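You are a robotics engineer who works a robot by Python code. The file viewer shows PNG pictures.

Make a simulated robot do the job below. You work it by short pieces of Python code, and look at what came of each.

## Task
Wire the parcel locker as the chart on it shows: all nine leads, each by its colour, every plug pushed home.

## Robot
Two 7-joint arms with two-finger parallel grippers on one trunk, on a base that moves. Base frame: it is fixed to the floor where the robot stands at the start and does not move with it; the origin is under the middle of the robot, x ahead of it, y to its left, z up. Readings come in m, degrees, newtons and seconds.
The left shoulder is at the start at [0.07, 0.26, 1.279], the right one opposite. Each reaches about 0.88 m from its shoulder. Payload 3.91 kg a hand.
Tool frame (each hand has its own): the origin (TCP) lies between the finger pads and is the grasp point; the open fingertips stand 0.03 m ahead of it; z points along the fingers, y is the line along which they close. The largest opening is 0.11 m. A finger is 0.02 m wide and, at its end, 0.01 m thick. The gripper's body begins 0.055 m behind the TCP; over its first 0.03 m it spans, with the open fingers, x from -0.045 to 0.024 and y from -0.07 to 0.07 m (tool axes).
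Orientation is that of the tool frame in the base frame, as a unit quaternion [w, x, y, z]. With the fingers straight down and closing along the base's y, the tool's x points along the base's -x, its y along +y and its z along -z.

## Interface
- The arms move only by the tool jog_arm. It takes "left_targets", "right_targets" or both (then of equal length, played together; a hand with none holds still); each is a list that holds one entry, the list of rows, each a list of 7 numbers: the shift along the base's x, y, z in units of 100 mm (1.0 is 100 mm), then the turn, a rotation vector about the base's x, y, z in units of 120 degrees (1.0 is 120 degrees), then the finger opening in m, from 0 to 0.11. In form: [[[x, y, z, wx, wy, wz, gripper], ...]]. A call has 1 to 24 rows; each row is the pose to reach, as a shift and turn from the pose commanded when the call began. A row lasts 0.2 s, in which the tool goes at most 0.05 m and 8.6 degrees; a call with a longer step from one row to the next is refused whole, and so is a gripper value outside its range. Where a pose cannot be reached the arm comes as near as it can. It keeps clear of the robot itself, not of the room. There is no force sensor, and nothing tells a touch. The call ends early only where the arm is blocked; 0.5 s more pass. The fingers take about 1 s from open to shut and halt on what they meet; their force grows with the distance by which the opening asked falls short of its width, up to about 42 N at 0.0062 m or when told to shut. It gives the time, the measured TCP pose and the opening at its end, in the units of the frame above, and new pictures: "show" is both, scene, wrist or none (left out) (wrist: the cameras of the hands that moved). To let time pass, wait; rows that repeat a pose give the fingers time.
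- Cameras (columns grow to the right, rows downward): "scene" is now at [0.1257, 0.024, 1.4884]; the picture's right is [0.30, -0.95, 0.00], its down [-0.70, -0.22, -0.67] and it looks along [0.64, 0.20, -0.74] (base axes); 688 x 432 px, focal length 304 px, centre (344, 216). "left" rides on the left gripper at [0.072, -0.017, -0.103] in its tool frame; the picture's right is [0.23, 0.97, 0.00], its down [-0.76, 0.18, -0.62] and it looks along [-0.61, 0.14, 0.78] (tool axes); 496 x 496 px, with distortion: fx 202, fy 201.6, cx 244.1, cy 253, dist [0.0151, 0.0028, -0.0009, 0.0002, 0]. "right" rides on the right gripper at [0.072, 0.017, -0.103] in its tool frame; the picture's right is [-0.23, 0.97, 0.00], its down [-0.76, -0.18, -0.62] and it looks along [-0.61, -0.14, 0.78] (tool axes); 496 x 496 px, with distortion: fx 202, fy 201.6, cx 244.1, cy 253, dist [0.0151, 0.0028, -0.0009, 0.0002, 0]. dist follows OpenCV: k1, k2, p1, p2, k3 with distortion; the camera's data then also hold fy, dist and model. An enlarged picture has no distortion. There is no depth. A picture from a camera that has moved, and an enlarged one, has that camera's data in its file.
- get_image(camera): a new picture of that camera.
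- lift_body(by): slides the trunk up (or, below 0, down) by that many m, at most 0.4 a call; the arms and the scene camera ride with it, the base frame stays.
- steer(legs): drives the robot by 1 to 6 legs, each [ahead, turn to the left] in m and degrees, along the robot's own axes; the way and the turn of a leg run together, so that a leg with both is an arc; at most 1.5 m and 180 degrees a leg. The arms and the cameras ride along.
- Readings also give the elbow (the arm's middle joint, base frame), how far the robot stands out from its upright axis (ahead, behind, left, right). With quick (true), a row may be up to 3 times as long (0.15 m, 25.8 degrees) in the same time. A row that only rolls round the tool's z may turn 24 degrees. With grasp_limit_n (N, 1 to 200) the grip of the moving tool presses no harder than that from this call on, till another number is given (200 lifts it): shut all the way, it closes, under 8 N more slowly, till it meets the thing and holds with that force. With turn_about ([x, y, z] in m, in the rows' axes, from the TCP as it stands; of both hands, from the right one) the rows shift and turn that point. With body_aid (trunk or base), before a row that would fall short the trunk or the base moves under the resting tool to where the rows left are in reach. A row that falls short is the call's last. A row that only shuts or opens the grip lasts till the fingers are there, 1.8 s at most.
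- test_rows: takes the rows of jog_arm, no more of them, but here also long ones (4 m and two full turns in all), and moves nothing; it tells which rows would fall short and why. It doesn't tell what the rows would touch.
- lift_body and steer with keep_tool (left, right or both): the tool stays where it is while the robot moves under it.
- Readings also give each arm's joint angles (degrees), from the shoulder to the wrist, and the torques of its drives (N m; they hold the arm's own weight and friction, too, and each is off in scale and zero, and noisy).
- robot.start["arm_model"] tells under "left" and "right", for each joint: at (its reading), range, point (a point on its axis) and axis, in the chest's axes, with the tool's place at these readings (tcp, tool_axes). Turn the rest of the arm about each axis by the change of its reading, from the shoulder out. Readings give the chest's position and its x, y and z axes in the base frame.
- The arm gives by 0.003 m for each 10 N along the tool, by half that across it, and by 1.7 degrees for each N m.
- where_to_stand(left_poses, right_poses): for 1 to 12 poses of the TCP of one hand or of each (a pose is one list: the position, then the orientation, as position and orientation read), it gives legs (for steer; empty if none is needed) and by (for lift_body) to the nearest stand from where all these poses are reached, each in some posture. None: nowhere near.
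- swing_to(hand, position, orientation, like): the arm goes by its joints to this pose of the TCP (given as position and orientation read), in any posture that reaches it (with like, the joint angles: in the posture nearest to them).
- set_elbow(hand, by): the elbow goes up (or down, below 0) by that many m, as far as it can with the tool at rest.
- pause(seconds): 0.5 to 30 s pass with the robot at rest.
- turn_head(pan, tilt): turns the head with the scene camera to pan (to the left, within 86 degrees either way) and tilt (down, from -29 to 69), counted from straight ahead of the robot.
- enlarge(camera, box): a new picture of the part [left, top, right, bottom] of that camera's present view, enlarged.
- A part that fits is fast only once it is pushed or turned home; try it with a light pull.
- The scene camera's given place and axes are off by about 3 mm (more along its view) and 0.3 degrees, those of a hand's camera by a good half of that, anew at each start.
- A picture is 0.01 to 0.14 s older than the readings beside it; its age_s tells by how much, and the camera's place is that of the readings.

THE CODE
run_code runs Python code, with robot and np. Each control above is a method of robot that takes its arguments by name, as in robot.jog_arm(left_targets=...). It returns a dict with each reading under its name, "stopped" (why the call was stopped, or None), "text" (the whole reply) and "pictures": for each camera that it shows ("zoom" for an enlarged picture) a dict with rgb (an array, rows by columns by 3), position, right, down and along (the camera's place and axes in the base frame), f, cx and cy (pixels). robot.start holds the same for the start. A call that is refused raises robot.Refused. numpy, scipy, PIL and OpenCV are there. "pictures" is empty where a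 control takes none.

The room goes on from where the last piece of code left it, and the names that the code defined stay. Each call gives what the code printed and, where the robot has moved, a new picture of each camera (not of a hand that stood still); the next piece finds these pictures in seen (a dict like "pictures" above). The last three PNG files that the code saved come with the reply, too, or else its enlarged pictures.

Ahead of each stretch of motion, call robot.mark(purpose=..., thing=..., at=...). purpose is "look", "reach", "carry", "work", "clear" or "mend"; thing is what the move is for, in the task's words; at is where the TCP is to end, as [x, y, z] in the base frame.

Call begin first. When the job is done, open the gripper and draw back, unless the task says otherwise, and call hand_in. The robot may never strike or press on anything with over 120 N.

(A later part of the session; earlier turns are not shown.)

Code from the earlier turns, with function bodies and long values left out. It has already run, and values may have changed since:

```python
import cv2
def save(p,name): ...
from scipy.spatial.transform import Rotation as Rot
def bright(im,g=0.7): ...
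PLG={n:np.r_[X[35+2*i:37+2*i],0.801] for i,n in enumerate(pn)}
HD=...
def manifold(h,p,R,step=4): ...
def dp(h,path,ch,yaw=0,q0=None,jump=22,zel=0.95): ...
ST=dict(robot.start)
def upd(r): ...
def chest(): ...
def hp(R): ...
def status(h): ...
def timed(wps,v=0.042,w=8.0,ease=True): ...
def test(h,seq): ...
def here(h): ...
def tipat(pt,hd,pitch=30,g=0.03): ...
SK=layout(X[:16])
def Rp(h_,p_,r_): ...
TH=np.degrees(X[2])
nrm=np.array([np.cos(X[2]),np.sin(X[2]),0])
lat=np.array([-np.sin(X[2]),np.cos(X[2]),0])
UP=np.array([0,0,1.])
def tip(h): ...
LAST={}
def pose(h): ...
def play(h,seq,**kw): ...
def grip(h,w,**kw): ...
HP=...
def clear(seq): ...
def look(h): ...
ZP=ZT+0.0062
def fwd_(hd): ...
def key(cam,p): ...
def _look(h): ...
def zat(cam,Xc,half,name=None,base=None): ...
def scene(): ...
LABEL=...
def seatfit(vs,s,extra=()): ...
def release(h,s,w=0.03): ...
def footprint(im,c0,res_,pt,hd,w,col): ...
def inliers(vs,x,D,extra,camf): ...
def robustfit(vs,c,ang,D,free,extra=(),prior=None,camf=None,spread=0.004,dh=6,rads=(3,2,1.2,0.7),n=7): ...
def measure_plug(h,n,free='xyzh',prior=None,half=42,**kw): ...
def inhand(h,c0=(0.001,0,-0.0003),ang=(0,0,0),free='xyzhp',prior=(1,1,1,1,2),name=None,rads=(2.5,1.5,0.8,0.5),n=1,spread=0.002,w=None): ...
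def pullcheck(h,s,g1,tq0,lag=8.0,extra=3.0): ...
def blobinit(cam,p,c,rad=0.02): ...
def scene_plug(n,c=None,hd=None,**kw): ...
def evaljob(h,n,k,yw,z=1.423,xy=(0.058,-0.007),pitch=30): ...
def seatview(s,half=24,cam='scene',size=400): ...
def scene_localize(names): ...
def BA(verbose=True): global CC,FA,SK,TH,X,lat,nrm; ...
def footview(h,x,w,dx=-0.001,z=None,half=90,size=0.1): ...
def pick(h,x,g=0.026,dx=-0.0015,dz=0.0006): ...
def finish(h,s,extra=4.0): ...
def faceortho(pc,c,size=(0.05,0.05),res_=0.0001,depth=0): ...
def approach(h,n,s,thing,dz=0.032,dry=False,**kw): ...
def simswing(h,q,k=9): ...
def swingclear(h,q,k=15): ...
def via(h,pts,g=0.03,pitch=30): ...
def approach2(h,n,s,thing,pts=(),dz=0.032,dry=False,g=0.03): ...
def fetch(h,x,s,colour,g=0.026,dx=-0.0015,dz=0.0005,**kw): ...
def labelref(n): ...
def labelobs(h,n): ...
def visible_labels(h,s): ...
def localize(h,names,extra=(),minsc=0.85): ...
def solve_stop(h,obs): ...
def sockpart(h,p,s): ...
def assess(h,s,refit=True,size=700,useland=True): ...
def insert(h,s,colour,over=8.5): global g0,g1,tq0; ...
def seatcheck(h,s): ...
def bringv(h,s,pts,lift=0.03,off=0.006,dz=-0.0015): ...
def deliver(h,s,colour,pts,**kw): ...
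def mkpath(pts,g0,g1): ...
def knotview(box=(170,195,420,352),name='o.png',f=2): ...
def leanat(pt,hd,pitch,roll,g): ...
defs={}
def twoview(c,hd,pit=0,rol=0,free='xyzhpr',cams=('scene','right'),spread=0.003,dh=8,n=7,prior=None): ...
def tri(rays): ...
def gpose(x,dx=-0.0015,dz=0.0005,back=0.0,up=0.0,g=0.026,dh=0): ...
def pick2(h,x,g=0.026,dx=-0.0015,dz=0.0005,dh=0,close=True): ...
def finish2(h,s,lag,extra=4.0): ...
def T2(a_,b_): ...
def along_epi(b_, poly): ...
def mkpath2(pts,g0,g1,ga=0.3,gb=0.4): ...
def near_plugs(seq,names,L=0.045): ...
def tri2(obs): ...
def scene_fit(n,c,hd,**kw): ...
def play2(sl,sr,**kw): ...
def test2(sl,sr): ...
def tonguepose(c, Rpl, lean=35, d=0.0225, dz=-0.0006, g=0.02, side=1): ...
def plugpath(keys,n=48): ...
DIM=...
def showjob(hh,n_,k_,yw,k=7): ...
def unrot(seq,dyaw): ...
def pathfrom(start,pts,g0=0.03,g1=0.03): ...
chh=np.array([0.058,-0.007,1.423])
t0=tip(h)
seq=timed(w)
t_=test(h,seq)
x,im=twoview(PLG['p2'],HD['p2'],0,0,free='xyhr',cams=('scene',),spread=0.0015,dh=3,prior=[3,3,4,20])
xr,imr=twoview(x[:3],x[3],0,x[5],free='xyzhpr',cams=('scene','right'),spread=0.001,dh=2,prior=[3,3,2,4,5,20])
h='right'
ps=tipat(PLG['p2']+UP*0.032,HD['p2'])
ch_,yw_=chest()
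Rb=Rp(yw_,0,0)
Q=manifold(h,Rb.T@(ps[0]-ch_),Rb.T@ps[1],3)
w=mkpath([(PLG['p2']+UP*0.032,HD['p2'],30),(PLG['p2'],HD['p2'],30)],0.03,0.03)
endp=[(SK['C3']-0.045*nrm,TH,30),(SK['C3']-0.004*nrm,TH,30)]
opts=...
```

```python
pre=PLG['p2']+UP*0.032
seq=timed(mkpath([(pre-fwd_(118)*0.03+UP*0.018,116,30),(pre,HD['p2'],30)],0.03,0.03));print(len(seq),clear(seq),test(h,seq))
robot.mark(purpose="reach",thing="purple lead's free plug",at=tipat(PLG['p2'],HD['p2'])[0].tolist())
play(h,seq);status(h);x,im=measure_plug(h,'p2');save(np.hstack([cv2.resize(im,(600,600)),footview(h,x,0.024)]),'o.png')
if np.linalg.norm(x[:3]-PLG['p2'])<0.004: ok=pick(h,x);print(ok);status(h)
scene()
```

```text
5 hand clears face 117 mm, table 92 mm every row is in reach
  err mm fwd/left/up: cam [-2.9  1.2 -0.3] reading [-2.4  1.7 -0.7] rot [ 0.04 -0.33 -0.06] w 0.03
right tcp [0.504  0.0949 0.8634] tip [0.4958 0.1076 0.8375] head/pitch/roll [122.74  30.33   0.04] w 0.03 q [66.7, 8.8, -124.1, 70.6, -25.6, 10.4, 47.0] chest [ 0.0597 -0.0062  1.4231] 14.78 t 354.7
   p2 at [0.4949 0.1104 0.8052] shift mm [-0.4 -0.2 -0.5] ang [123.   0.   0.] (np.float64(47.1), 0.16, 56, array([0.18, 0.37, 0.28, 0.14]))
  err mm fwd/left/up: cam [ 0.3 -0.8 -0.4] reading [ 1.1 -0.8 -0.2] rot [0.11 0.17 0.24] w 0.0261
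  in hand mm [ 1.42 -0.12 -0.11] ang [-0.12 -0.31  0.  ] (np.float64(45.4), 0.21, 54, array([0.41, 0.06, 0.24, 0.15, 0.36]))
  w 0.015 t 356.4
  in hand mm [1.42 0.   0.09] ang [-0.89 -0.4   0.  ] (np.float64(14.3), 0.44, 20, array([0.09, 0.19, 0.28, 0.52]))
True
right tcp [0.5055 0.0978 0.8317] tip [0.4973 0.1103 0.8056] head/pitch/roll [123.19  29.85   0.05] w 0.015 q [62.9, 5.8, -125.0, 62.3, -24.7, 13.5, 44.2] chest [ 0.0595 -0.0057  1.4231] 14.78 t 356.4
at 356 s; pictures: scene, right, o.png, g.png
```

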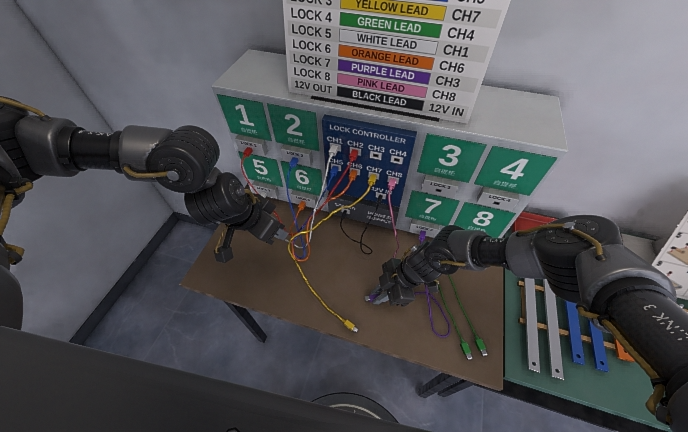

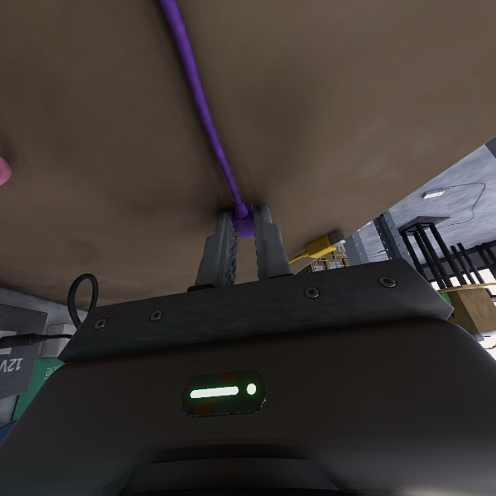

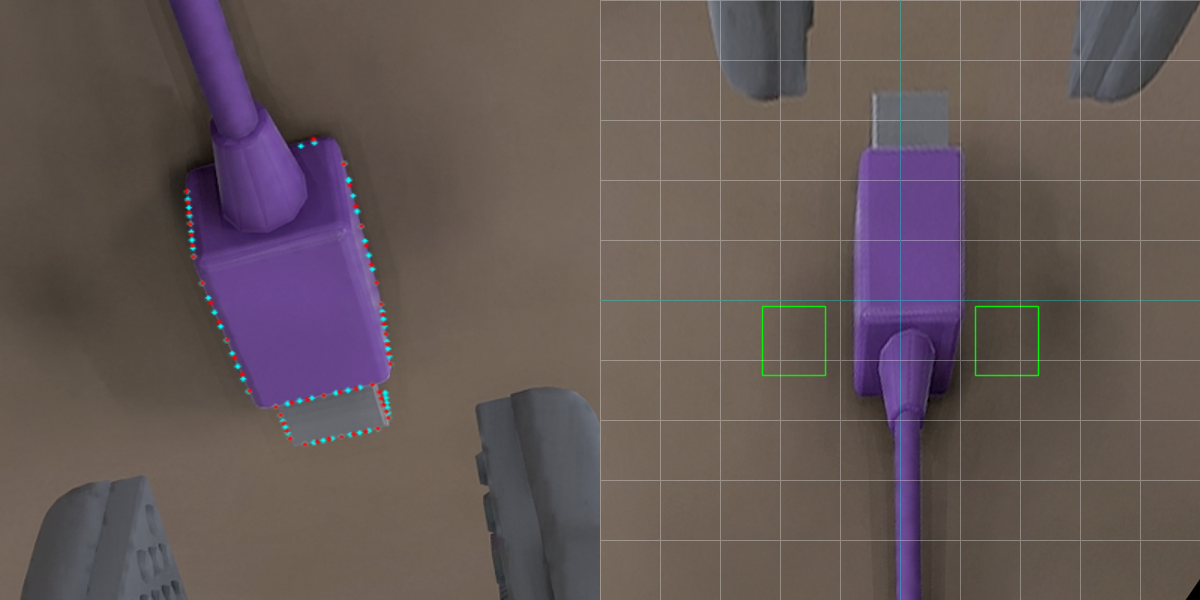

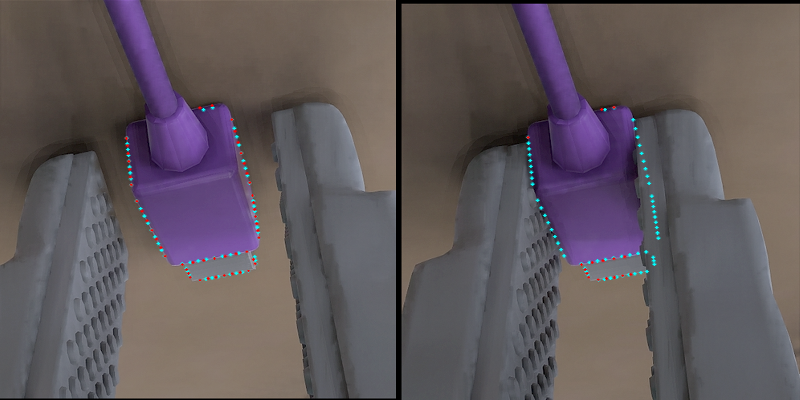

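```python
b_=SK['C3']-0.0455*nrm+0.006*lat-0.0015*UP
opts['direct']=[(np.array([0.50,0.11,0.85]),112,30),(np.array([0.52,0.13,0.93]),68,30),(np.array([0.58,0.18,1.08]),24,30)]
opts['pitch38']=[(np.array([0.50,0.11,0.85]),112,31),(np.array([0.52,0.13,0.92]),55,38),(np.array([0.58,0.18,1.08]),16,38)]
for k_,o_ in opts.items():
    seq=timed(mkpath(o_+[(b_,TH,30)],0,0));s2=seq[::-1][::2][::-1]
    r1=test(h,seq);r2=test(h,s2+[tipat(SK['C3']-d_*nrm,TH) for d_ in(0.035,0.025,0.015,0.005)]);r3=test(h,s2+[tipat(b_,TH-4,33),tipat(b_,TH-8,36)])
    print(k_,len(seq),clear(seq),'|',r1[:90],'|',r2[:90],'|',r3[:110])
```

```text
low turn 22 hand clears face 49 mm, table 77 mm | every row is in reach | every row is in reach | every row is in reach
pitch45 18 hand clears face 49 mm, table 76 mm | every row is in reach | every row is in reach | every row is in reach
pitch55 19 hand clears face 49 mm, table 76 mm | every row is in reach | every row is in reach | every row is in reach
pitch20 17 hand clears face 49 mm, table 77 mm | every row is in reach | every row is in reach | every row is in reach
hd high 16 hand clears face 49 mm, table 77 mm | every row is in reach | every row is in reach | every row is in reach
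direct 17 hand clears face 49 mm, table 77 mm | right hand would fall short: row 14 (row 14: joint 5, 7 at its end (1 is at the shoulder); | every row is in reach | every row is in reach
pitch38 18 hand clears face 49 mm, table 77 mm | every row is in reach | every row is in reach | every row is in reach
at 356 s; pictures: scene
```

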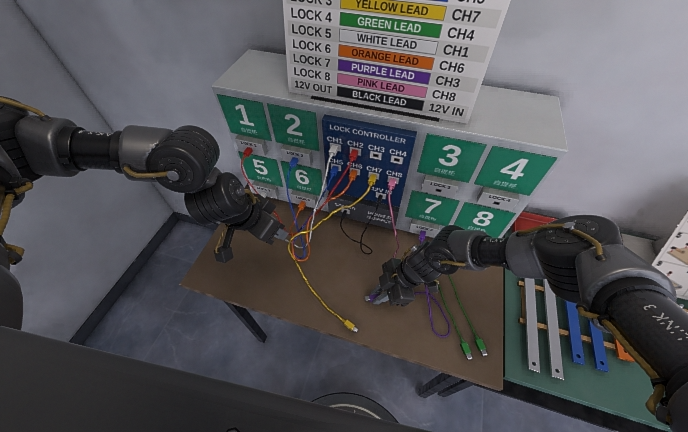

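```python
seq=timed(mkpath(opts['pitch45']+[(b_,TH,30)],0,0));print(near_plugs(seq,['C2','C7','C8']))
robot.mark(purpose="carry",thing=f"purple lead to {LABEL['C3']}",at=seq[-1][0].tolist())
play(h,seq);status(h);g_,im=assess(h,'C3',size=800);save(im,'o.png');scene();knotview((300,170,540,340),'a.png')
```

```text
{'C2': 91, 'C7': 154, 'C8': 128}
  err mm fwd/left/up: cam [-2.9 -0.6  2.3] reading [-2.8 -0.2  1.6] rot [-0.09  0.05 -0.02] w 0.0147
right tcp [0.6453 0.2176 1.1411] tip [0.6601 0.22   1.1151] head/pitch/roll [ 9.09 29.95 -0.09] w 0.0147 q [46.5, -15.6, -36.3, 74.4, -26.5, -100.0, 70.1] chest [ 0.0595 -0.0048  1.4229] 14.78 t 360.5
  in hand mm [1.42 0.18 0.08] ang [-0.3  -0.18  0.  ] (np.float64(12.5), 0.51, 20, array([0.08, 0.23, 0.26, 0.62]))
   right L3 score 0.96 left/up [-1.71  0.64] size [13.14  9.08]
   label C1 score 0.99 [-0.6  0.5]
   label C5 score 0.98 [-0.8  0.7]
  stop offset [ 0.41  0.87 -0.93  0.76  0.26  0.41] res [-0.4  0.2  0.6 -1.3 -0.2  0.9]
   socket C3 edges {'R': -0.04, 'T': 0.02, 'B': -0.11}
  stop offset [ 0.41  0.92 -0.9   0.73  0.3   0.3 ] res [-0.4  0.3  0.6 -1.1 -0.1  1.  -0.1 -0.1]
  shoulder gap 33.6 | tip left 5.89 up 0.70 mm | yaw/pitch/roll [-0.3  -0.12 -0.04] torques [18.1, -8.03, 3.56, 4.72, 0.53, -0.03, 0.21]
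at 361 s; pictures: scene, right, o.png, a.png
```

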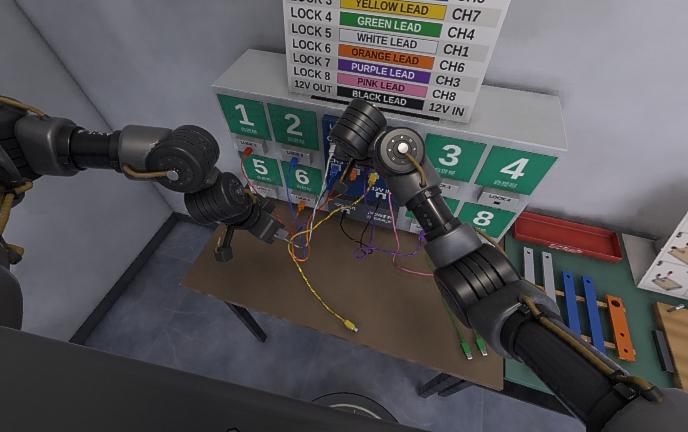

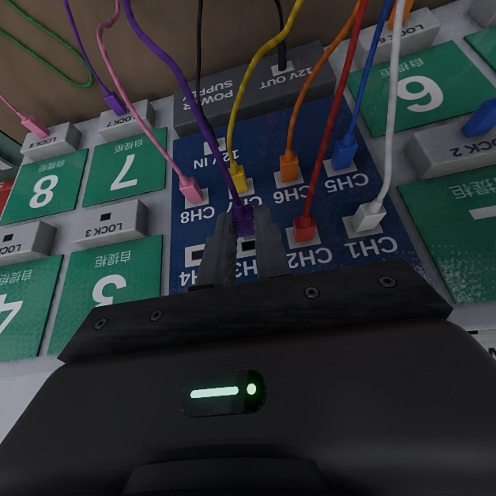

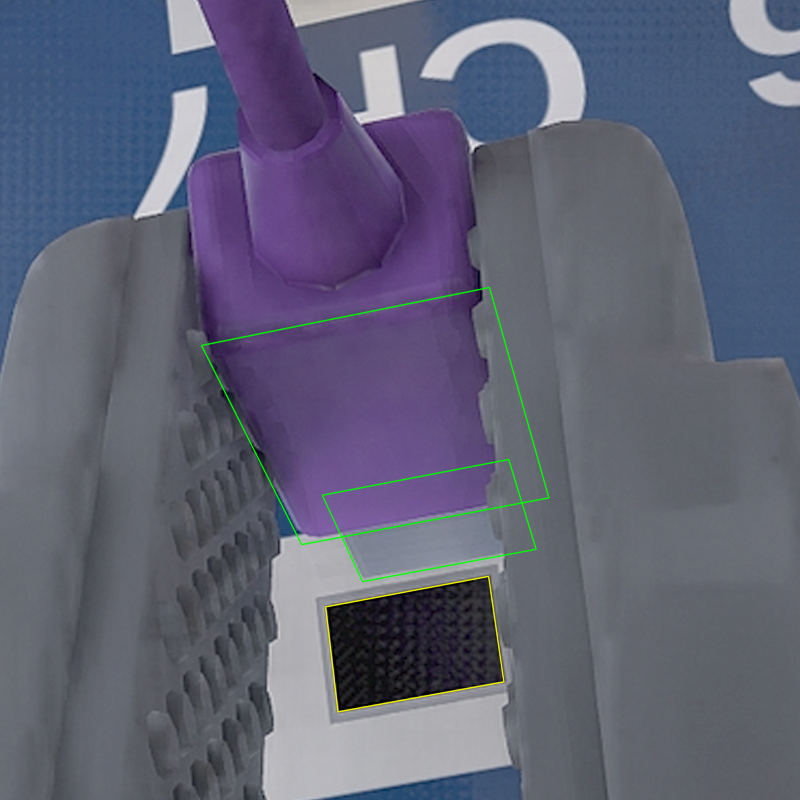

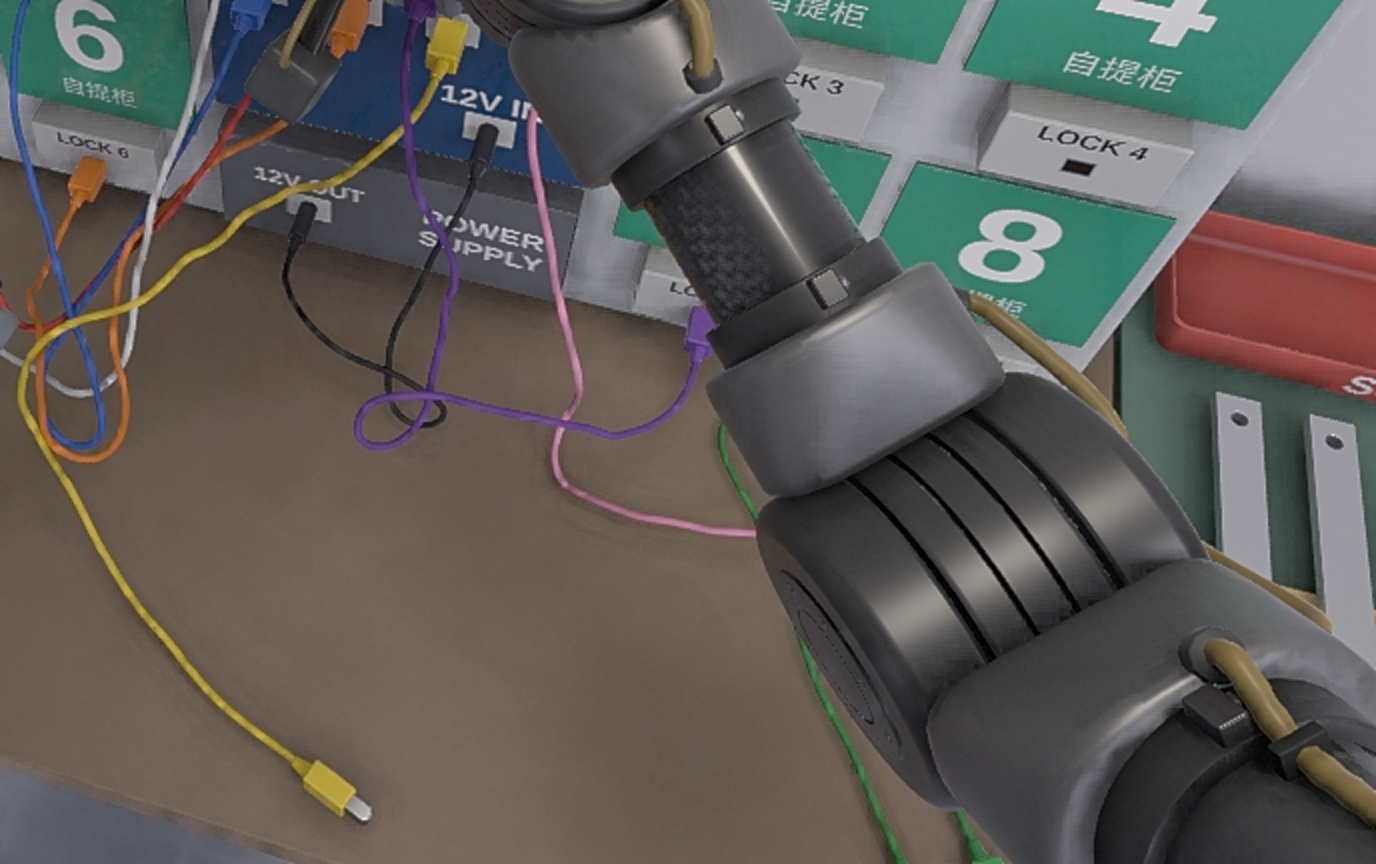

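```python
ok=insert(h,'C3','purple');print(ok);status(h)
```

```text
err mm fwd/left/up: cam [ 0.6  0.9 -1.1] reading [ 0.7  0.5 -0.9] rot [-0.15 -0.14 -0.05] w 0.0147
  in hand mm [1.42 0.17 0.08] ang [-0.21 -0.38  0.  ] (np.float64(14.9), 0.3, 20, array([0.08, 0.15, 0.21, 0.45]))
   right L3 score 0.96 left/up [-0.15  0.55] size [13.08  9.06]
   label C2 score 0.98 [0.5 0. ]
   label C1 score 0.99 [ 0.7 -0.2]
  stop offset [ 0.42 -0.4  -0.18  2.22  0.47 -0.5 ] res [-0.3  0.8 -0.  -0.   0.3 -0.4]
   socket C3 edges {'R': -0.16, 'T': 0.13}
  stop offset [ 0.45 -0.28 -0.23  2.07  0.56 -0.75] res [-0.1  0.5  0.3 -0.3  0.5 -0.7 -0.6  0.6]
  shoulder gap 16.6 | tip left 0.91 up -1.69 mm | yaw/pitch/roll [-0.09 -0.38 -0.03] torques [19.34, -8.28, 3.66, 4.98, 0.55, -0.06, 0.24]
  moved fwd/left/up [17.4 -0.9  1.8] asked (25.09, np.float64(-0.91), 1.09) w 0.0147 
   right C4 score 0.93 left/up [-1.52  0.03] size [13.38  9.11]
   right L3 score 0.96 left/up [-2.34  0.01] size [13.13  9.08]
  stop offset [ 0.45  1.28 -0.42  0.89  0.15  0.15] res [ 0.4 -0.5 -0.6  0.7]
  shoulder gap -0.6 | tip left 0.36 up -0.17 mm | yaw/pitch/roll [ 0.06  0.43 -0.27] torques [26.32, -2.97, 6.21, 6.03, 1.36, 1.17, 0.16]
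force [17.2 -0.8  2.9]
True
right tcp [0.6804 0.2176 1.1408] tip [0.6949 0.2198 1.1146] head/pitch/roll [ 9.37 29.19 -0.32] w 0.0147 q [51.1, -15.4, -34.2, 65.2, -25.7, -94.2, 67.4] chest [ 0.0541 -0.0059  1.4217] 14.8 t 363.8
at 364 s; pictures: scene, right, left, o.png
```

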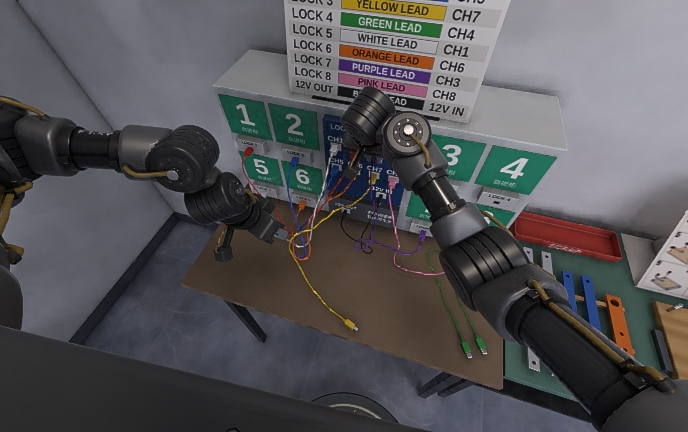

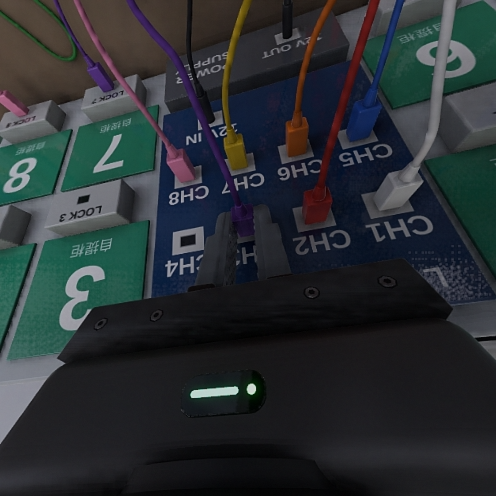

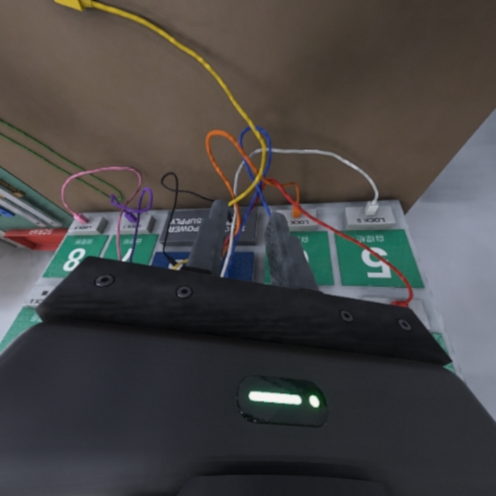

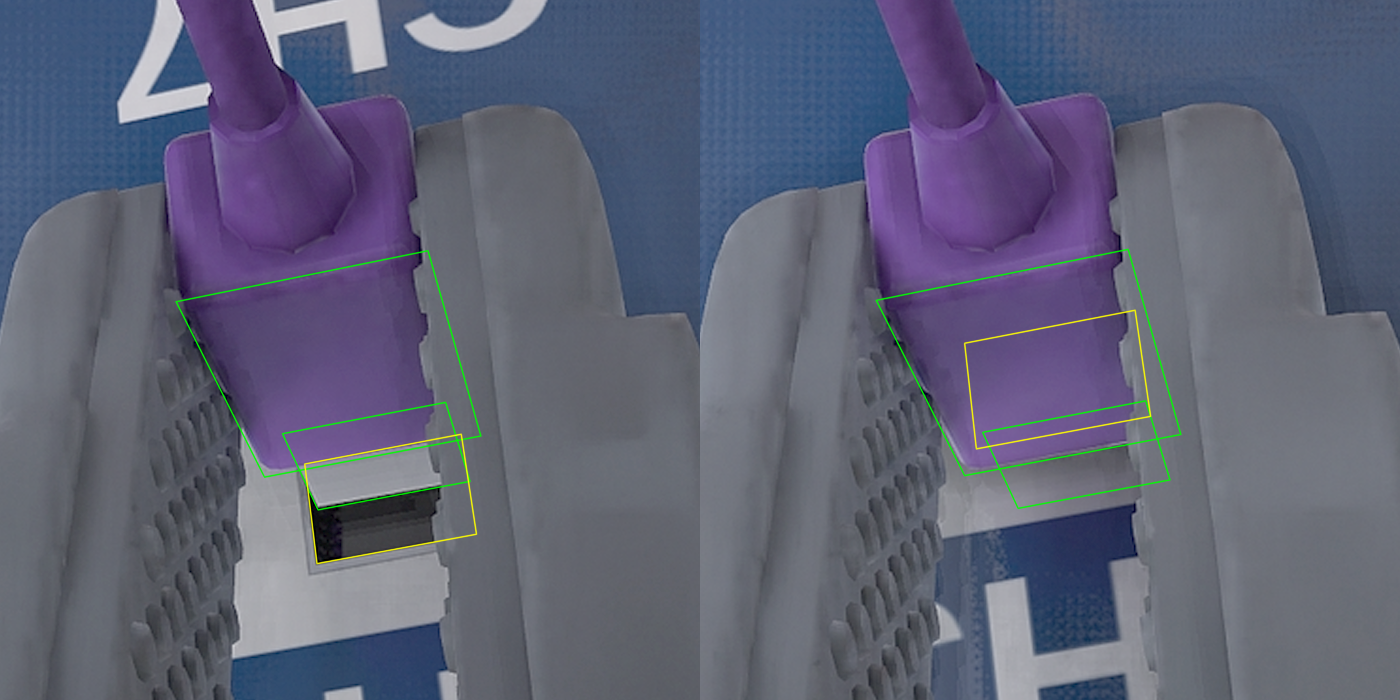

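```python
ok=finish(h,'C3')
if ok:
    save(seatcheck(h,'C3'),'o.png');status(h)
    x,im=twoview(PLG['y1'],HD['y1'],0,90,free='xyh',cams=('scene',),spread=0.0015,dh=4);save(im,'a.png')
```

```text
moved fwd/left/up [-0.8  0.2 -0.8] asked (np.float64(-11.934400039213596), 0, 0.6) w 0.0147 
   right C4 score 0.92 left/up [-1.22 -0.82] size [13.34  9.13]
   right L3 score 0.96 left/up [-2.08 -1.  ] size [13.17  9.08]
  stop offset [0.75 0.91 0.26 0.48 0.01 0.08] res [ 0.3 -0.5 -0.3  0.5]
  shoulder gap -0.3 | tip left 0.46 up 0.04 mm | yaw/pitch/roll [ 0.01 -0.54 -0.01] torques [18.54, -7.8, 3.26, 4.87, 0.33, -0.81, 0.25]
force [-3.8 -2.7  0.7]
holds True
  w 0.0297 t 365.3
   right L3 score 0.97 left/up [-1.06  0.37] size [13.08  9.05]
   label C1 score 0.99 [ 0.  -0.6]
   label C7 score 0.92 [-0.8  0. ]
  stop offset [ 0.38  0.53 -0.2   2.22  0.33 -0.84] res [-0.1  0.2  0.9 -2.2 -0.6  0.8]
   right L3 score 0.97 left/up [-1.06  0.37] size [13.08  9.05]
   label C1 score 0.99 [ 0.  -0.6]
   label C7 score 0.92 [-0.8  0. ]
  stop offset [ 0.38  0.53 -0.2   2.23  0.33 -0.84] res [-0.1  0.2  0.9 -2.2 -0.6  0.8]
  seat of C3 if on axis: gap -0.18 left 0.17 (0.22, 40, array([0.11, 0.03, 0.01]))
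right tcp [0.6766 0.2166 1.1405] tip [0.6913 0.219  1.1145] head/pitch/roll [ 9.45 29.69 -0.21] w 0.0297 q [50.0, -15.1, -34.8, 67.9, -25.6, -95.5, 67.7] chest [ 0.0588 -0.0054  1.4223] 14.78 t 365.3
   [0.398  0.1401 0.8075] [-102.4    0.    90. ] (np.float64(34.8), 0.7, 51, array([0.08, 0.05, 0.29]))
at 365 s; pictures: scene, right, left, r.png, o.png, a.png
```

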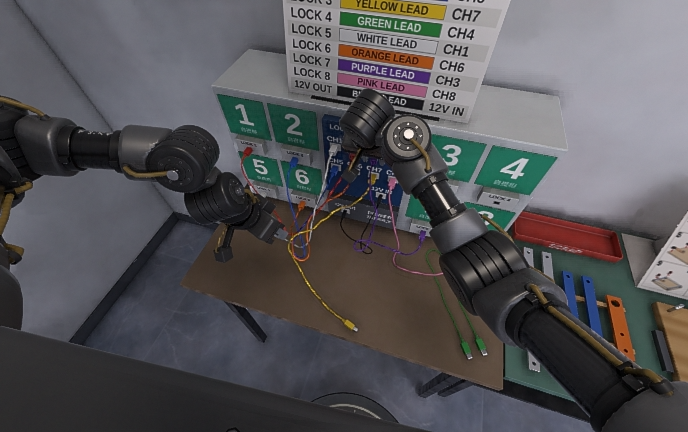

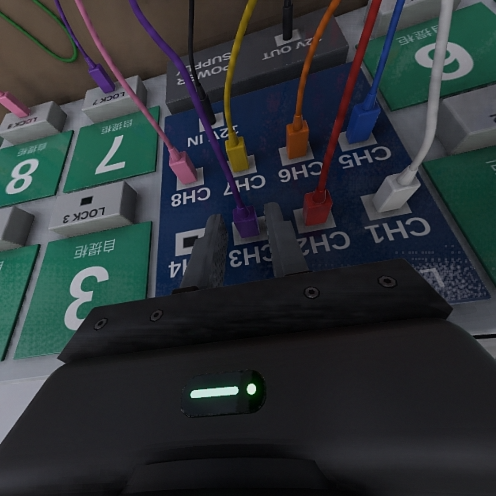

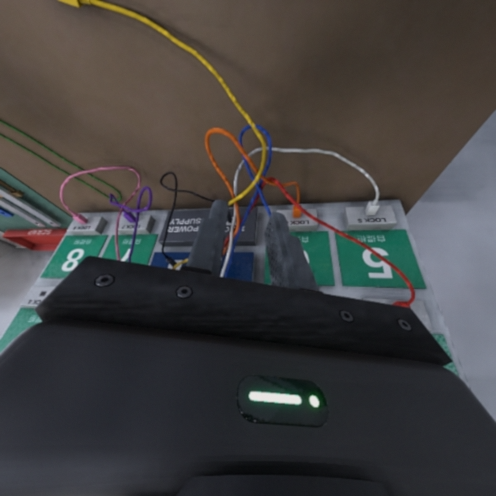

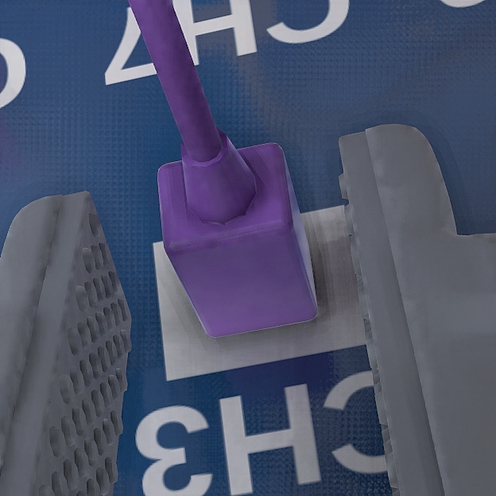

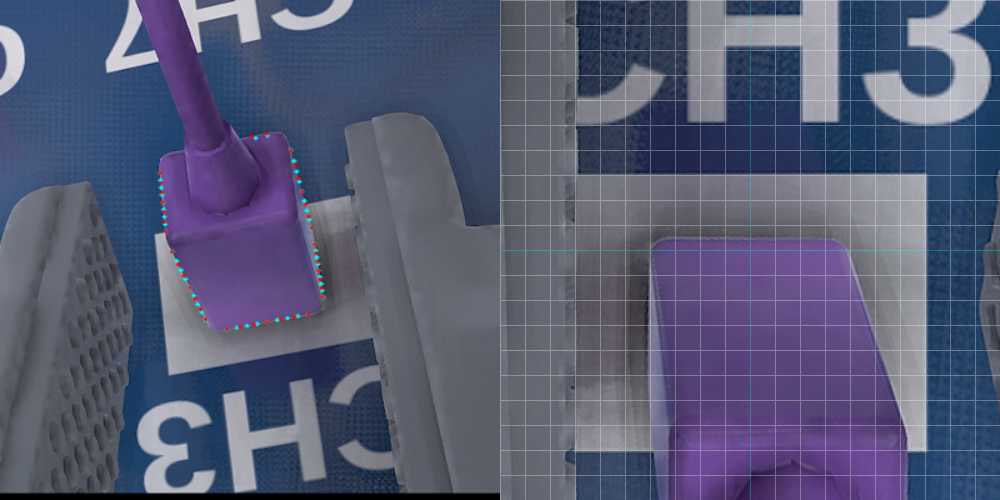

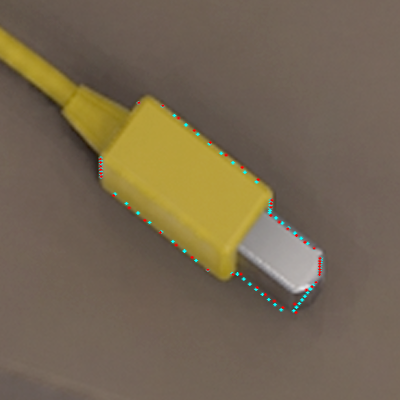

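```python
c=np.array([0.398,0.1401,0.8073]);hr=-102.5;PLG['y1']=c;HD['y1']=hr
g_=tonguepose(c,Rp(hr,0,90),d=0.0218);tg=g_[0]+0.03*g_[1][:,2]
HO=np.array([0.47,0.12,0.93]);PSI=-45
h='right';t0=tip(h)
w0=mkpath([(t0-0.035*nrm+0.02*UP,TH,31),(np.array([0.565,0.185,1.105]),20,40),(np.array([0.45,0.115,0.95]),55,40),(tg+UP*0.024,hr+180,35)],0.03,0.022)
pp=plugpath([(c,hr,0,90),(c+np.array([0.003,0.0,0.028]),hr+2,0,93),(np.array([0.435,0.13,0.885]),-80,0,128),(HO,PSI,0,180)]);wr=[tonguepose(a_,b_,g=0,d=0.0218) for a_,b_ in pp]
sr=timed(w0);print(len(sr),clear(sr),test(h,sr),'|',test(h,timed(w0+[g_]+wr)),clear(wr))
h='left';wt=HO-fwd_(PSI)*0.08+UP*0.05
wl=mkpath([(np.array([0.425,0.25,1.01]),-32,26),(wt,PSI,30)],0.03,0.03);sl=timed(wl)
w2=pathfrom((wt,PSI,30),[(HO,PSI,30)])+pathfrom((HO,PSI,30),[(np.array([0.52,0.08,1.0]),-25,28),(np.array([0.61,0.04,1.04]),0,30),(SK['L3']-0.0455*nrm-0.006*lat,TH,30),(SK['L3']-0.004*nrm,TH,30)])
print(len(sl),test(h,sl),'|',test(h,timed(wl+w2)))
def handpts(ps): p_,R_=ps[:2];return np.vstack([p_+HP@R_.T,[p_+R_@np.array([0,s_*0.02,z_]) for s_ in(1,-1) for z_ in(0.03,0,-0.03)]])
def mind(A,B): return round(float(np.linalg.norm(handpts(A)[:,None]-handpts(B)[None],axis=2).min()),3)
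sl=[here('left')]*(len(sr)-len(sl)-1)+sl+[sl[-1]]
print([mind(a_,b_) for a_,b_ in zip(sl,sr)],min(mind(sl[-1],b_) for b_ in wr));print(test2(sl,sr))
```

```text
13 hand clears face 38 mm, table 72 mm every row is in reach | every row is in reach hand clears face 184 mm, table 48 mm
6 every row is in reach | left hand would fall short: row 11, 12, 13, 14, 15, 16, 17 (row 11: the arm would meet the other arm; short by 0.016 m and 4.0 degrees; the last pose is in reach with the trunk moved by -0.1 m; with body_aid the robot looks for a place from which the rows are in reach)
[0.103, 0.081, 0.084, 0.065, 0.082, 0.084, 0.09, 0.084, 0.084, 0.083, 0.08, 0.086, 0.081] 0.078
every row is in reach
at 365 s; pictures: scene
```

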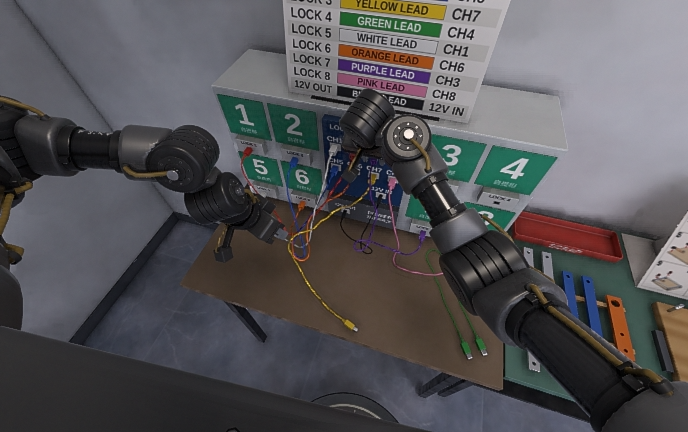

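```python
h='right';t0=tip(h)
w0=mkpath([(t0-0.035*nrm+0.02*UP,TH,31),(np.array([0.58,0.165,1.11]),22,39),(np.array([0.46,0.10,0.95]),57,40),(tg+UP*0.024,hr+180,35)],0.03,0.022);sr=timed(w0)
sl=timed(wl);sl=[here('left')]*(len(sr)-len(sl)+1)+sl;sr2=sr+[sr[-1]]
print([mind(a_,b_) for a_,b_ in zip(sl,sr2)]);t_=test2(sl,sr);print(t_)
if 'every row' in t_:
    robot.mark(purpose="reach",thing="yellow lead's free plug (by its tongue, to roll it flat)",at=g_[0].tolist())
    play2(sl,sr);scene();status('left');status('right')
    x,im=twoview(c,hr,0,90,free='xyh',cams=('right',),spread=0.001,dh=3,prior=[4,4,4])
    x2,im2=twoview(c,hr,0,90,free='xyzh',cams=('right','left'),spread=0.001,dh=3,prior=[4,4,1,4]);save(im2,'a.png')
    h='left';print(test(h,timed([here(h)]+w2)));h='right'
```

```text
[0.102, 0.085, 0.097, 0.093, 0.108, 0.113, 0.133, 0.163, 0.173, 0.164, 0.151, 0.128, 0.095, 0.081]
every row is in reach
   left err mm [-0.3 -2.5  0.3] rot [ 0.42 -0.15  0.03] w 0.0298
   right err mm [ 0.5 -0.6 -0.1] rot [ 0.07  0.15 -0.23] w 0.0215
left tcp [0.4026 0.1846 1.0063] tip [0.4133 0.1742 0.9803] head/pitch/roll [-44.97  29.81   0.4 ] w 0.0298 q [63.5, 34.8, -101.3, 125.3, -44.8, -43.4, 97.3] chest [ 0.0591 -0.0063  1.424 ] 14.78 t 368.6
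right tcp [0.3901 0.1014 0.8551] tip [0.3938 0.1182 0.8306] head/pitch/roll [77.27 35.04  0.16] w 0.0215 q [14.1, 18.1, -63.8, 96.4, -24.2, -46.9, 31.1] chest [ 0.0591 -0.0063  1.424 ] 14.78 t 368.6
   [0.3979 0.1385 0.8073] [-100.7    0.    90. ] (np.float64(39.3), 0.61, 56, array([0.04, 0.11, 0.11]))
   [0.3984 0.1408 0.8081] [-100.8    0.    90. ] (np.float64(60.7), 0.92, 103, array([0.03, 0.06, 0.13, 0.12]))
every row is in reach
at 369 s; pictures: scene, right, left, a.png
```

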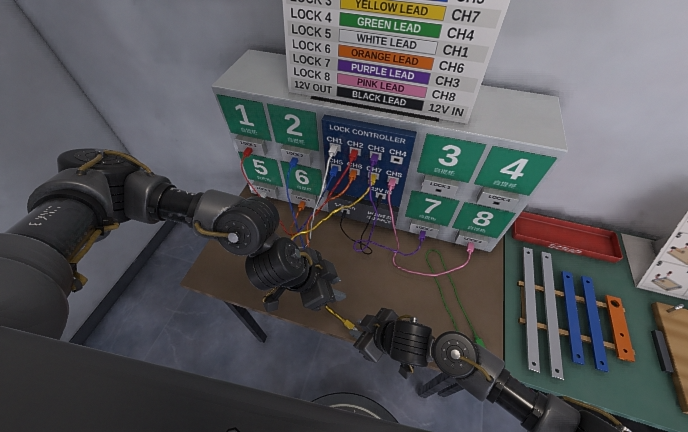

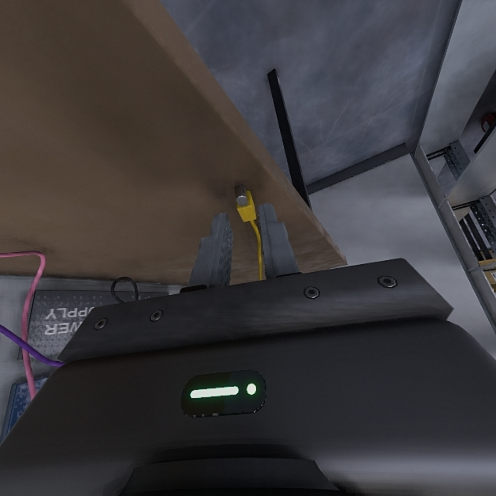

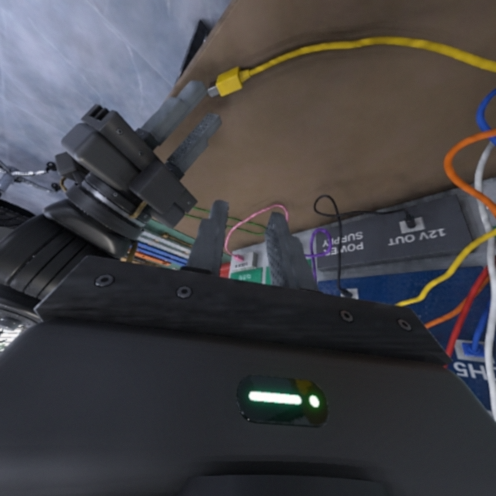

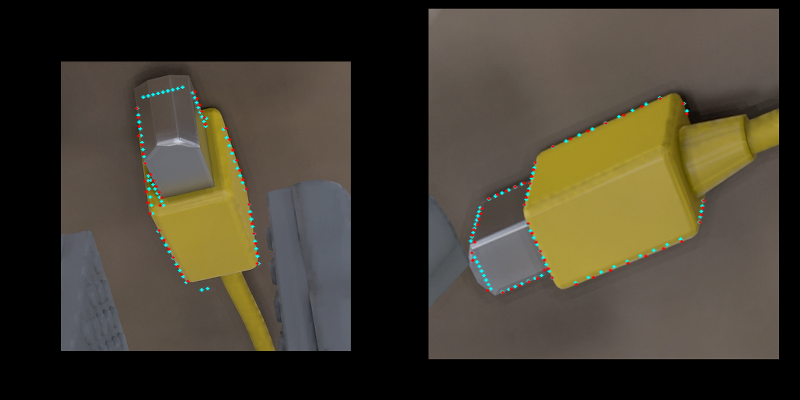

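```python
c=np.array([0.398,0.1393,0.8073]);hr=-101.5;PLG['y1']=c;HD['y1']=hr
g_=tonguepose(c,Rp(hr,0,90),d=0.0218,dz=-0.001,g=0.02)
play(h,timed([here(h),(g_[0]+UP*0.01,g_[1],0.02),g_],v=0.016));look('left');scene()
p=zat('left',c+fwd_(hr)*0.015,36,None,LAST['left']);p2_=zat('right',c+fwd_(hr)*0.015,42,None,LAST['right'])
save(np.hstack([bright(p['rgb']),bright(p2_['rgb'])]),'a.png');status(h)
```

```text
err mm fwd/left/up: cam [ 0.8  1.1 -0.9] reading [ 0.8  1.8 -0.1] rot [0.17 0.03 0.21] w 0.0196
right tcp [0.3893 0.102  0.83  ] tip [0.3926 0.1189 0.8054] head/pitch/roll [78.71 34.97  0.17] w 0.0196 q [14.1, 17.2, -65.0, 90.9, -21.8, -42.5, 27.6] chest [ 0.0591 -0.0061  1.424 ] 14.78 t 369.8
at 370 s; pictures: scene, right, a.png
```

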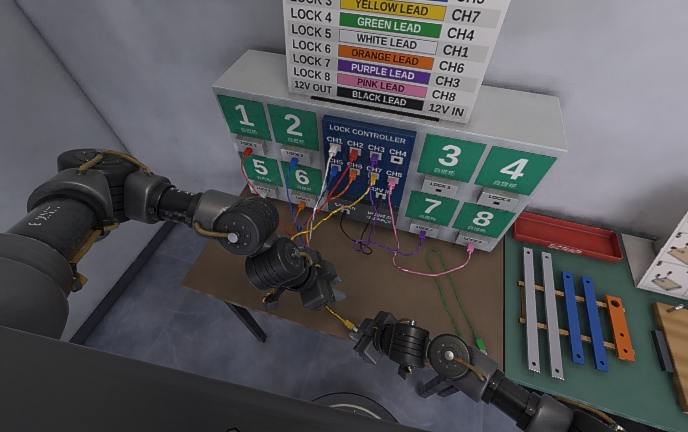

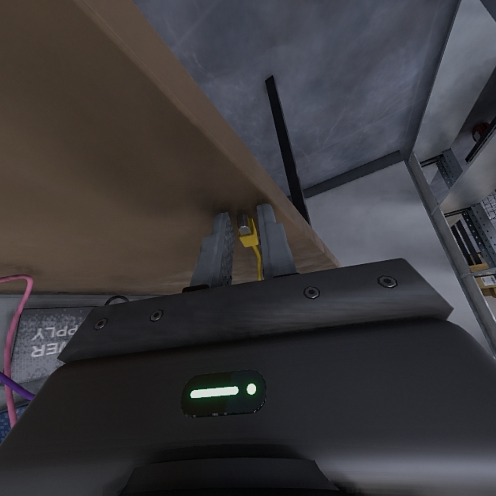

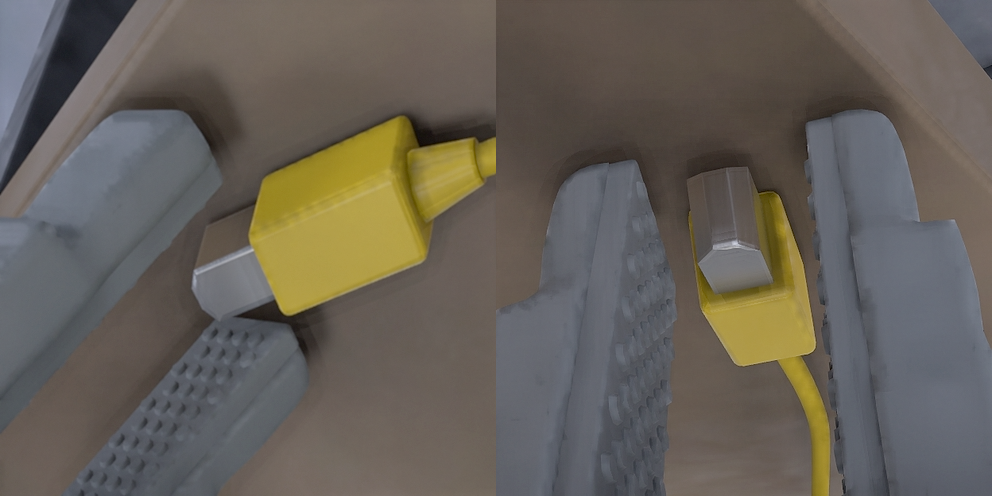

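```python
grip(h,0.0);look('left')
if 0.006<ST['right_gripper_width']<0.0078:
    pr,Rr=pose('right');hh_=hp(Rr)[0]-180;c=tip('right')-fwd_(hh_)*0.0212;c[2]=0.8072;Rpl=Rp(hh_,0,90)
    Tc,TR=Rpl.T@(pr-c),Rpl.T@Rr
    pp=plugpath([(c,hh_,0,90),(c+np.array([0.003,0.0,0.028]),hh_+2,0,93),(np.array([0.435,0.13,0.885]),-80,0,128),(HO,PSI,0,180)])
    wr=[(a_+b_@Tc,b_@TR,0.0) for a_,b_ in pp];seq=timed(wr,v=0.035);t_=test(h,seq);print(len(seq),clear(seq),t_,min(mind(here('left'),b_) for b_ in seq))
    if 'every row' in t_:
        robot.mark(purpose="carry",thing="yellow lead's plug to the left hand, rolled flat",at=seq[-1][0].tolist())
        play(h,seq);look('left');status(h)
        pr,Rr=pose('right');Rpl=Rr@TR.T;cpl=pr-Rpl@Tc;print(cpl,Rot.from_matrix(Rpl).as_euler('ZYX',degrees=True));scene()
        D0=DIM;DIM=dict(D0);DIM['Lt']=-0.004
        try: x,im=twoview(cpl,PSI,0,0,free='xyzhpr',cams=('left','scene'),spread=0.001,dh=2,prior=[3,3,3,3,3,1]);save(im,'a.png')
        finally: DIM=D0
```

```text
w 0.0066 t 370.6
15 hand clears face 183 mm, table 61 mm every row is in reach 0.077
  err mm fwd/left/up: cam [-1.2  0.2  1.3] reading [-2.5  0.1  1.9] rot [0.3  0.15 0.02] w 0.0066
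right tcp [0.4813 0.0778 0.9314] tip [0.4865 0.1074 0.9314] head/pitch/roll [-92.69 -90.02 -89.83] w 0.0066 q [28.7, 28.2, -95.0, 78.4, 29.3, 24.9, -47.4] chest [ 0.0595 -0.0048  1.4226] 14.78 t 374.1
[0.4703 0.1211 0.9314] [ -44.9796   -0.1223 -179.6898]
   [0.4689 0.1223 0.9288] [-45.    0.4   0.7] (np.float64(47.4), 0.5, 71, array([0.07, 0.04, 0.17, 0.21, 0.79, 0.62]))
at 374 s; pictures: scene, right, a.png
```

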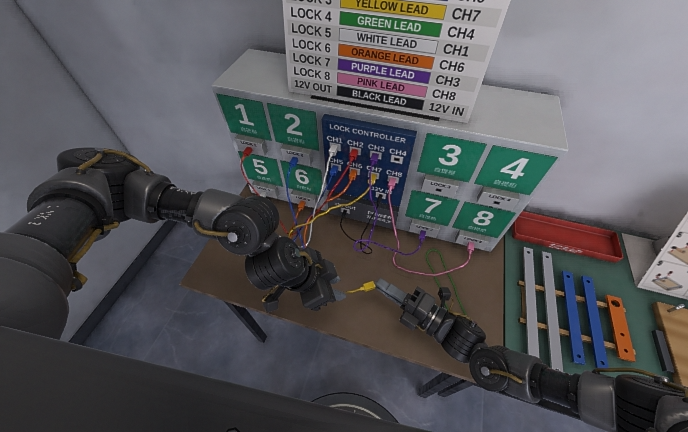

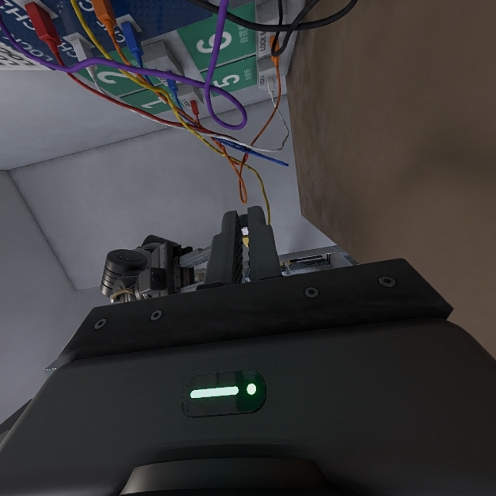

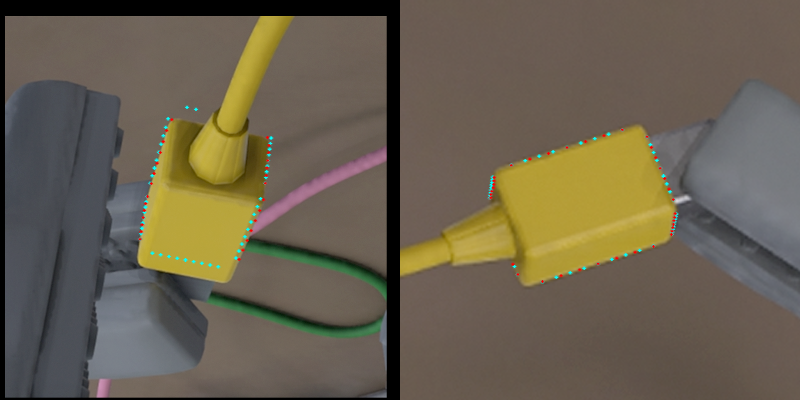

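```python
h='left';hg=-45.0;cg=np.r_[(x[:2]+cpl[:2])/2,0.9311]-fwd_(hg)*0.0012+UP*0.0002
seq=timed(mkpath([(cg-fwd_(hg)*0.012+UP*0.018,hg,30),(cg,hg,30)],0.03,0.028),v=0.024);print(len(seq),test(h,seq))
robot.mark(purpose="reach",thing="yellow plug held out by the right hand",at=seq[-1][0].tolist())
play(h,seq);look('right');scene()
DIM=dict(D0);DIM['Lt']=-0.004
try: xa,ima=inhand(h,(0.0015,0,-0.0003),n=7,prior=(2,2,1,2,2),w=0.028);save(ima,'g.png')
finally: DIM=D0
```

```text
6 every row is in reach
  err mm fwd/left/up: cam [ 0.9  0.1 -1. ] reading [ 0.6 -0.1 -1.1] rot [-0.07  0.01 -0.25] w 0.0276
  in hand mm [ 0.56 -1.06 -0.38] ang [-0.33 -2.06  0.  ] (np.float64(36.3), 0.16, 42, array([0.46, 0.07, 0.29, 0.23, 0.51]))
at 376 s; pictures: scene, left, g.png
```

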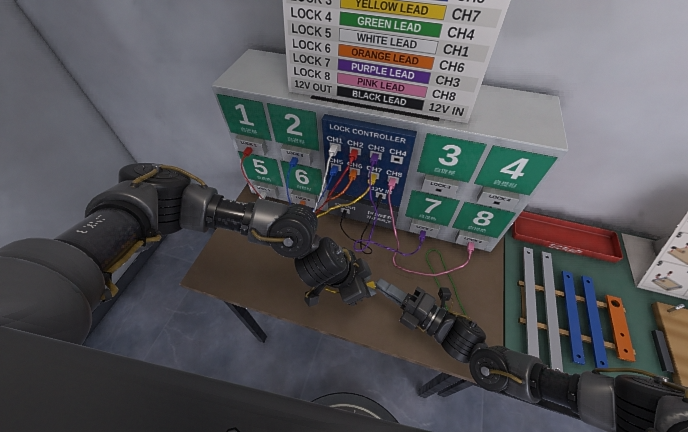

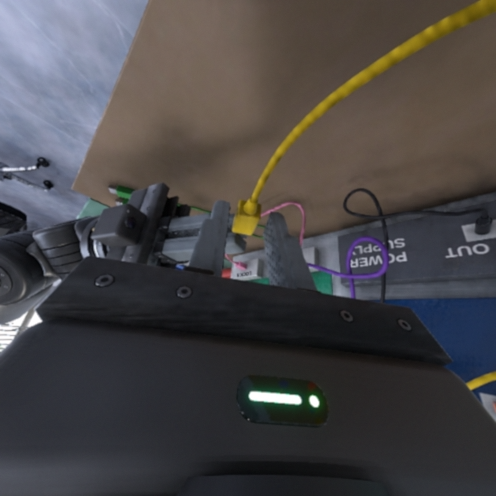

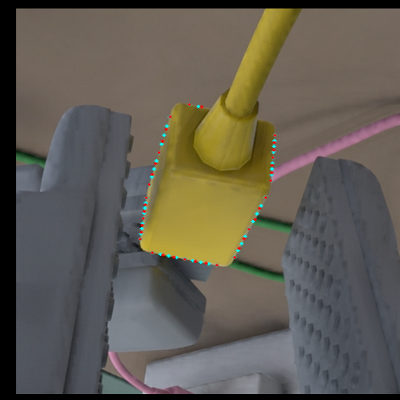

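```python
PLG['gB']=PLG['g2'].copy();HD['gB']=HD['g2']%360-360
for yw in(14.8,20,23,26,29,32):
    print(yw,[round(float(evaljob('right','gB','C4',yw)[0]),1)],[round(float(dp('right',[w_[:2] for w_ in pathfrom((PLG['gB'],HD['gB'],30),[(PLG['gB']+UP*0.04,HD['gB']+3,30),(np.array([0.54,-0.04,0.94]),-85,pt_),(np.array([0.59,0.1,1.07]),-25,pt_),(SK['C4']-0.045*nrm,TH,30),(SK['C4']-0.008*nrm,TH,30)])[::2]],chh,yw,jump=26)[0]),1) for pt_ in(15,22,30,38)])
showjob('right','gB','C4',26,k=9)
PLG['gA']=PLG['g1'].copy();HD['gA']=HD['g1']%360-360
for yw in(0,-4,-8,-12):print(yw,round(float(evaljob('left','gA','L4',yw)[0]),1))
showjob('left','gA','L4',-10)
```

```text
14.8 [4.0] [2.7, 2.7, 2.7, -1.0]
20 [4.5] [4.0, 4.0, 4.0, 2.5]
23 [5.6] [4.9, 4.9, 4.9, 3.7]
26 [8.0] [6.3, 6.3, 6.3, 4.4]
29 [7.8] [8.0, 8.0, 7.4, 4.2]
32 [8.0] [8.5, 8.5, 6.3, 4.7]
right gB C4 26 8.0
    [  61.   29. -121.   73.  -65.    5.  -56.] [19.] [ 0.57 -0.23  1.24]
    [  66.   33. -120.   82.  -68.    4.  -52.] [16.] [ 0.58 -0.24  1.27]
    [  71.   19. -129.   78.  -70.    4.  -63.] [14.] [ 0.58 -0.15  1.28]
    [  75.    8. -134.   77.  -71.    2.  -76.] [13.] [ 0.57 -0.08  1.3 ]
    [  79.    1. -135.   79.  -74.   -4.  -91.] [10.] [ 0.56 -0.04  1.33]
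    [  84.   -2. -137.   83.  -73.   -7. -100.] [10.] [ 0.55 -0.01  1.36]
    [  92.   -4. -136.   90.  -70.  -12. -117.] [11.] [ 0.55 -0.    1.42]
    [ 101.   -1. -132.   95.  -66.  -16. -141.] [15.] [ 0.56 -0.02  1.48]
    [ 110.   -1. -139.   89.  -50.   -8. -164.] [8.] [ 0.55 -0.03  1.53]
0 -1.0
-4 0.8
-8 7.4
-12 14.8
left gA L4 -10 11.0
    [  60.  -12. -129.   37.  -36.   33.   24.] [11.] [0.46 0.08 1.23]
    [  64.   -3. -116.   53.  -42.   19.   28.] [20.] [0.49 0.13 1.25]
    [ 56.   9. -94.  66. -44.  -5.  44.] [32.] [0.49 0.21 1.21]
    [ 46.  13. -72.  76. -47. -32.  60.] [36.] [0.45 0.25 1.17]
    [ 40.  10. -57.  80. -50. -53.  72.] [33.] [0.43 0.23 1.15]
    [ 38.   1. -41.  79. -49. -80.  85.] [24.] [0.42 0.18 1.14]
    [ 49.  -5. -37.  64. -39. -89.  92.] [18.] [0.46 0.13 1.2 ]
at 376 s; pictures: none, as the robot has not moved
```

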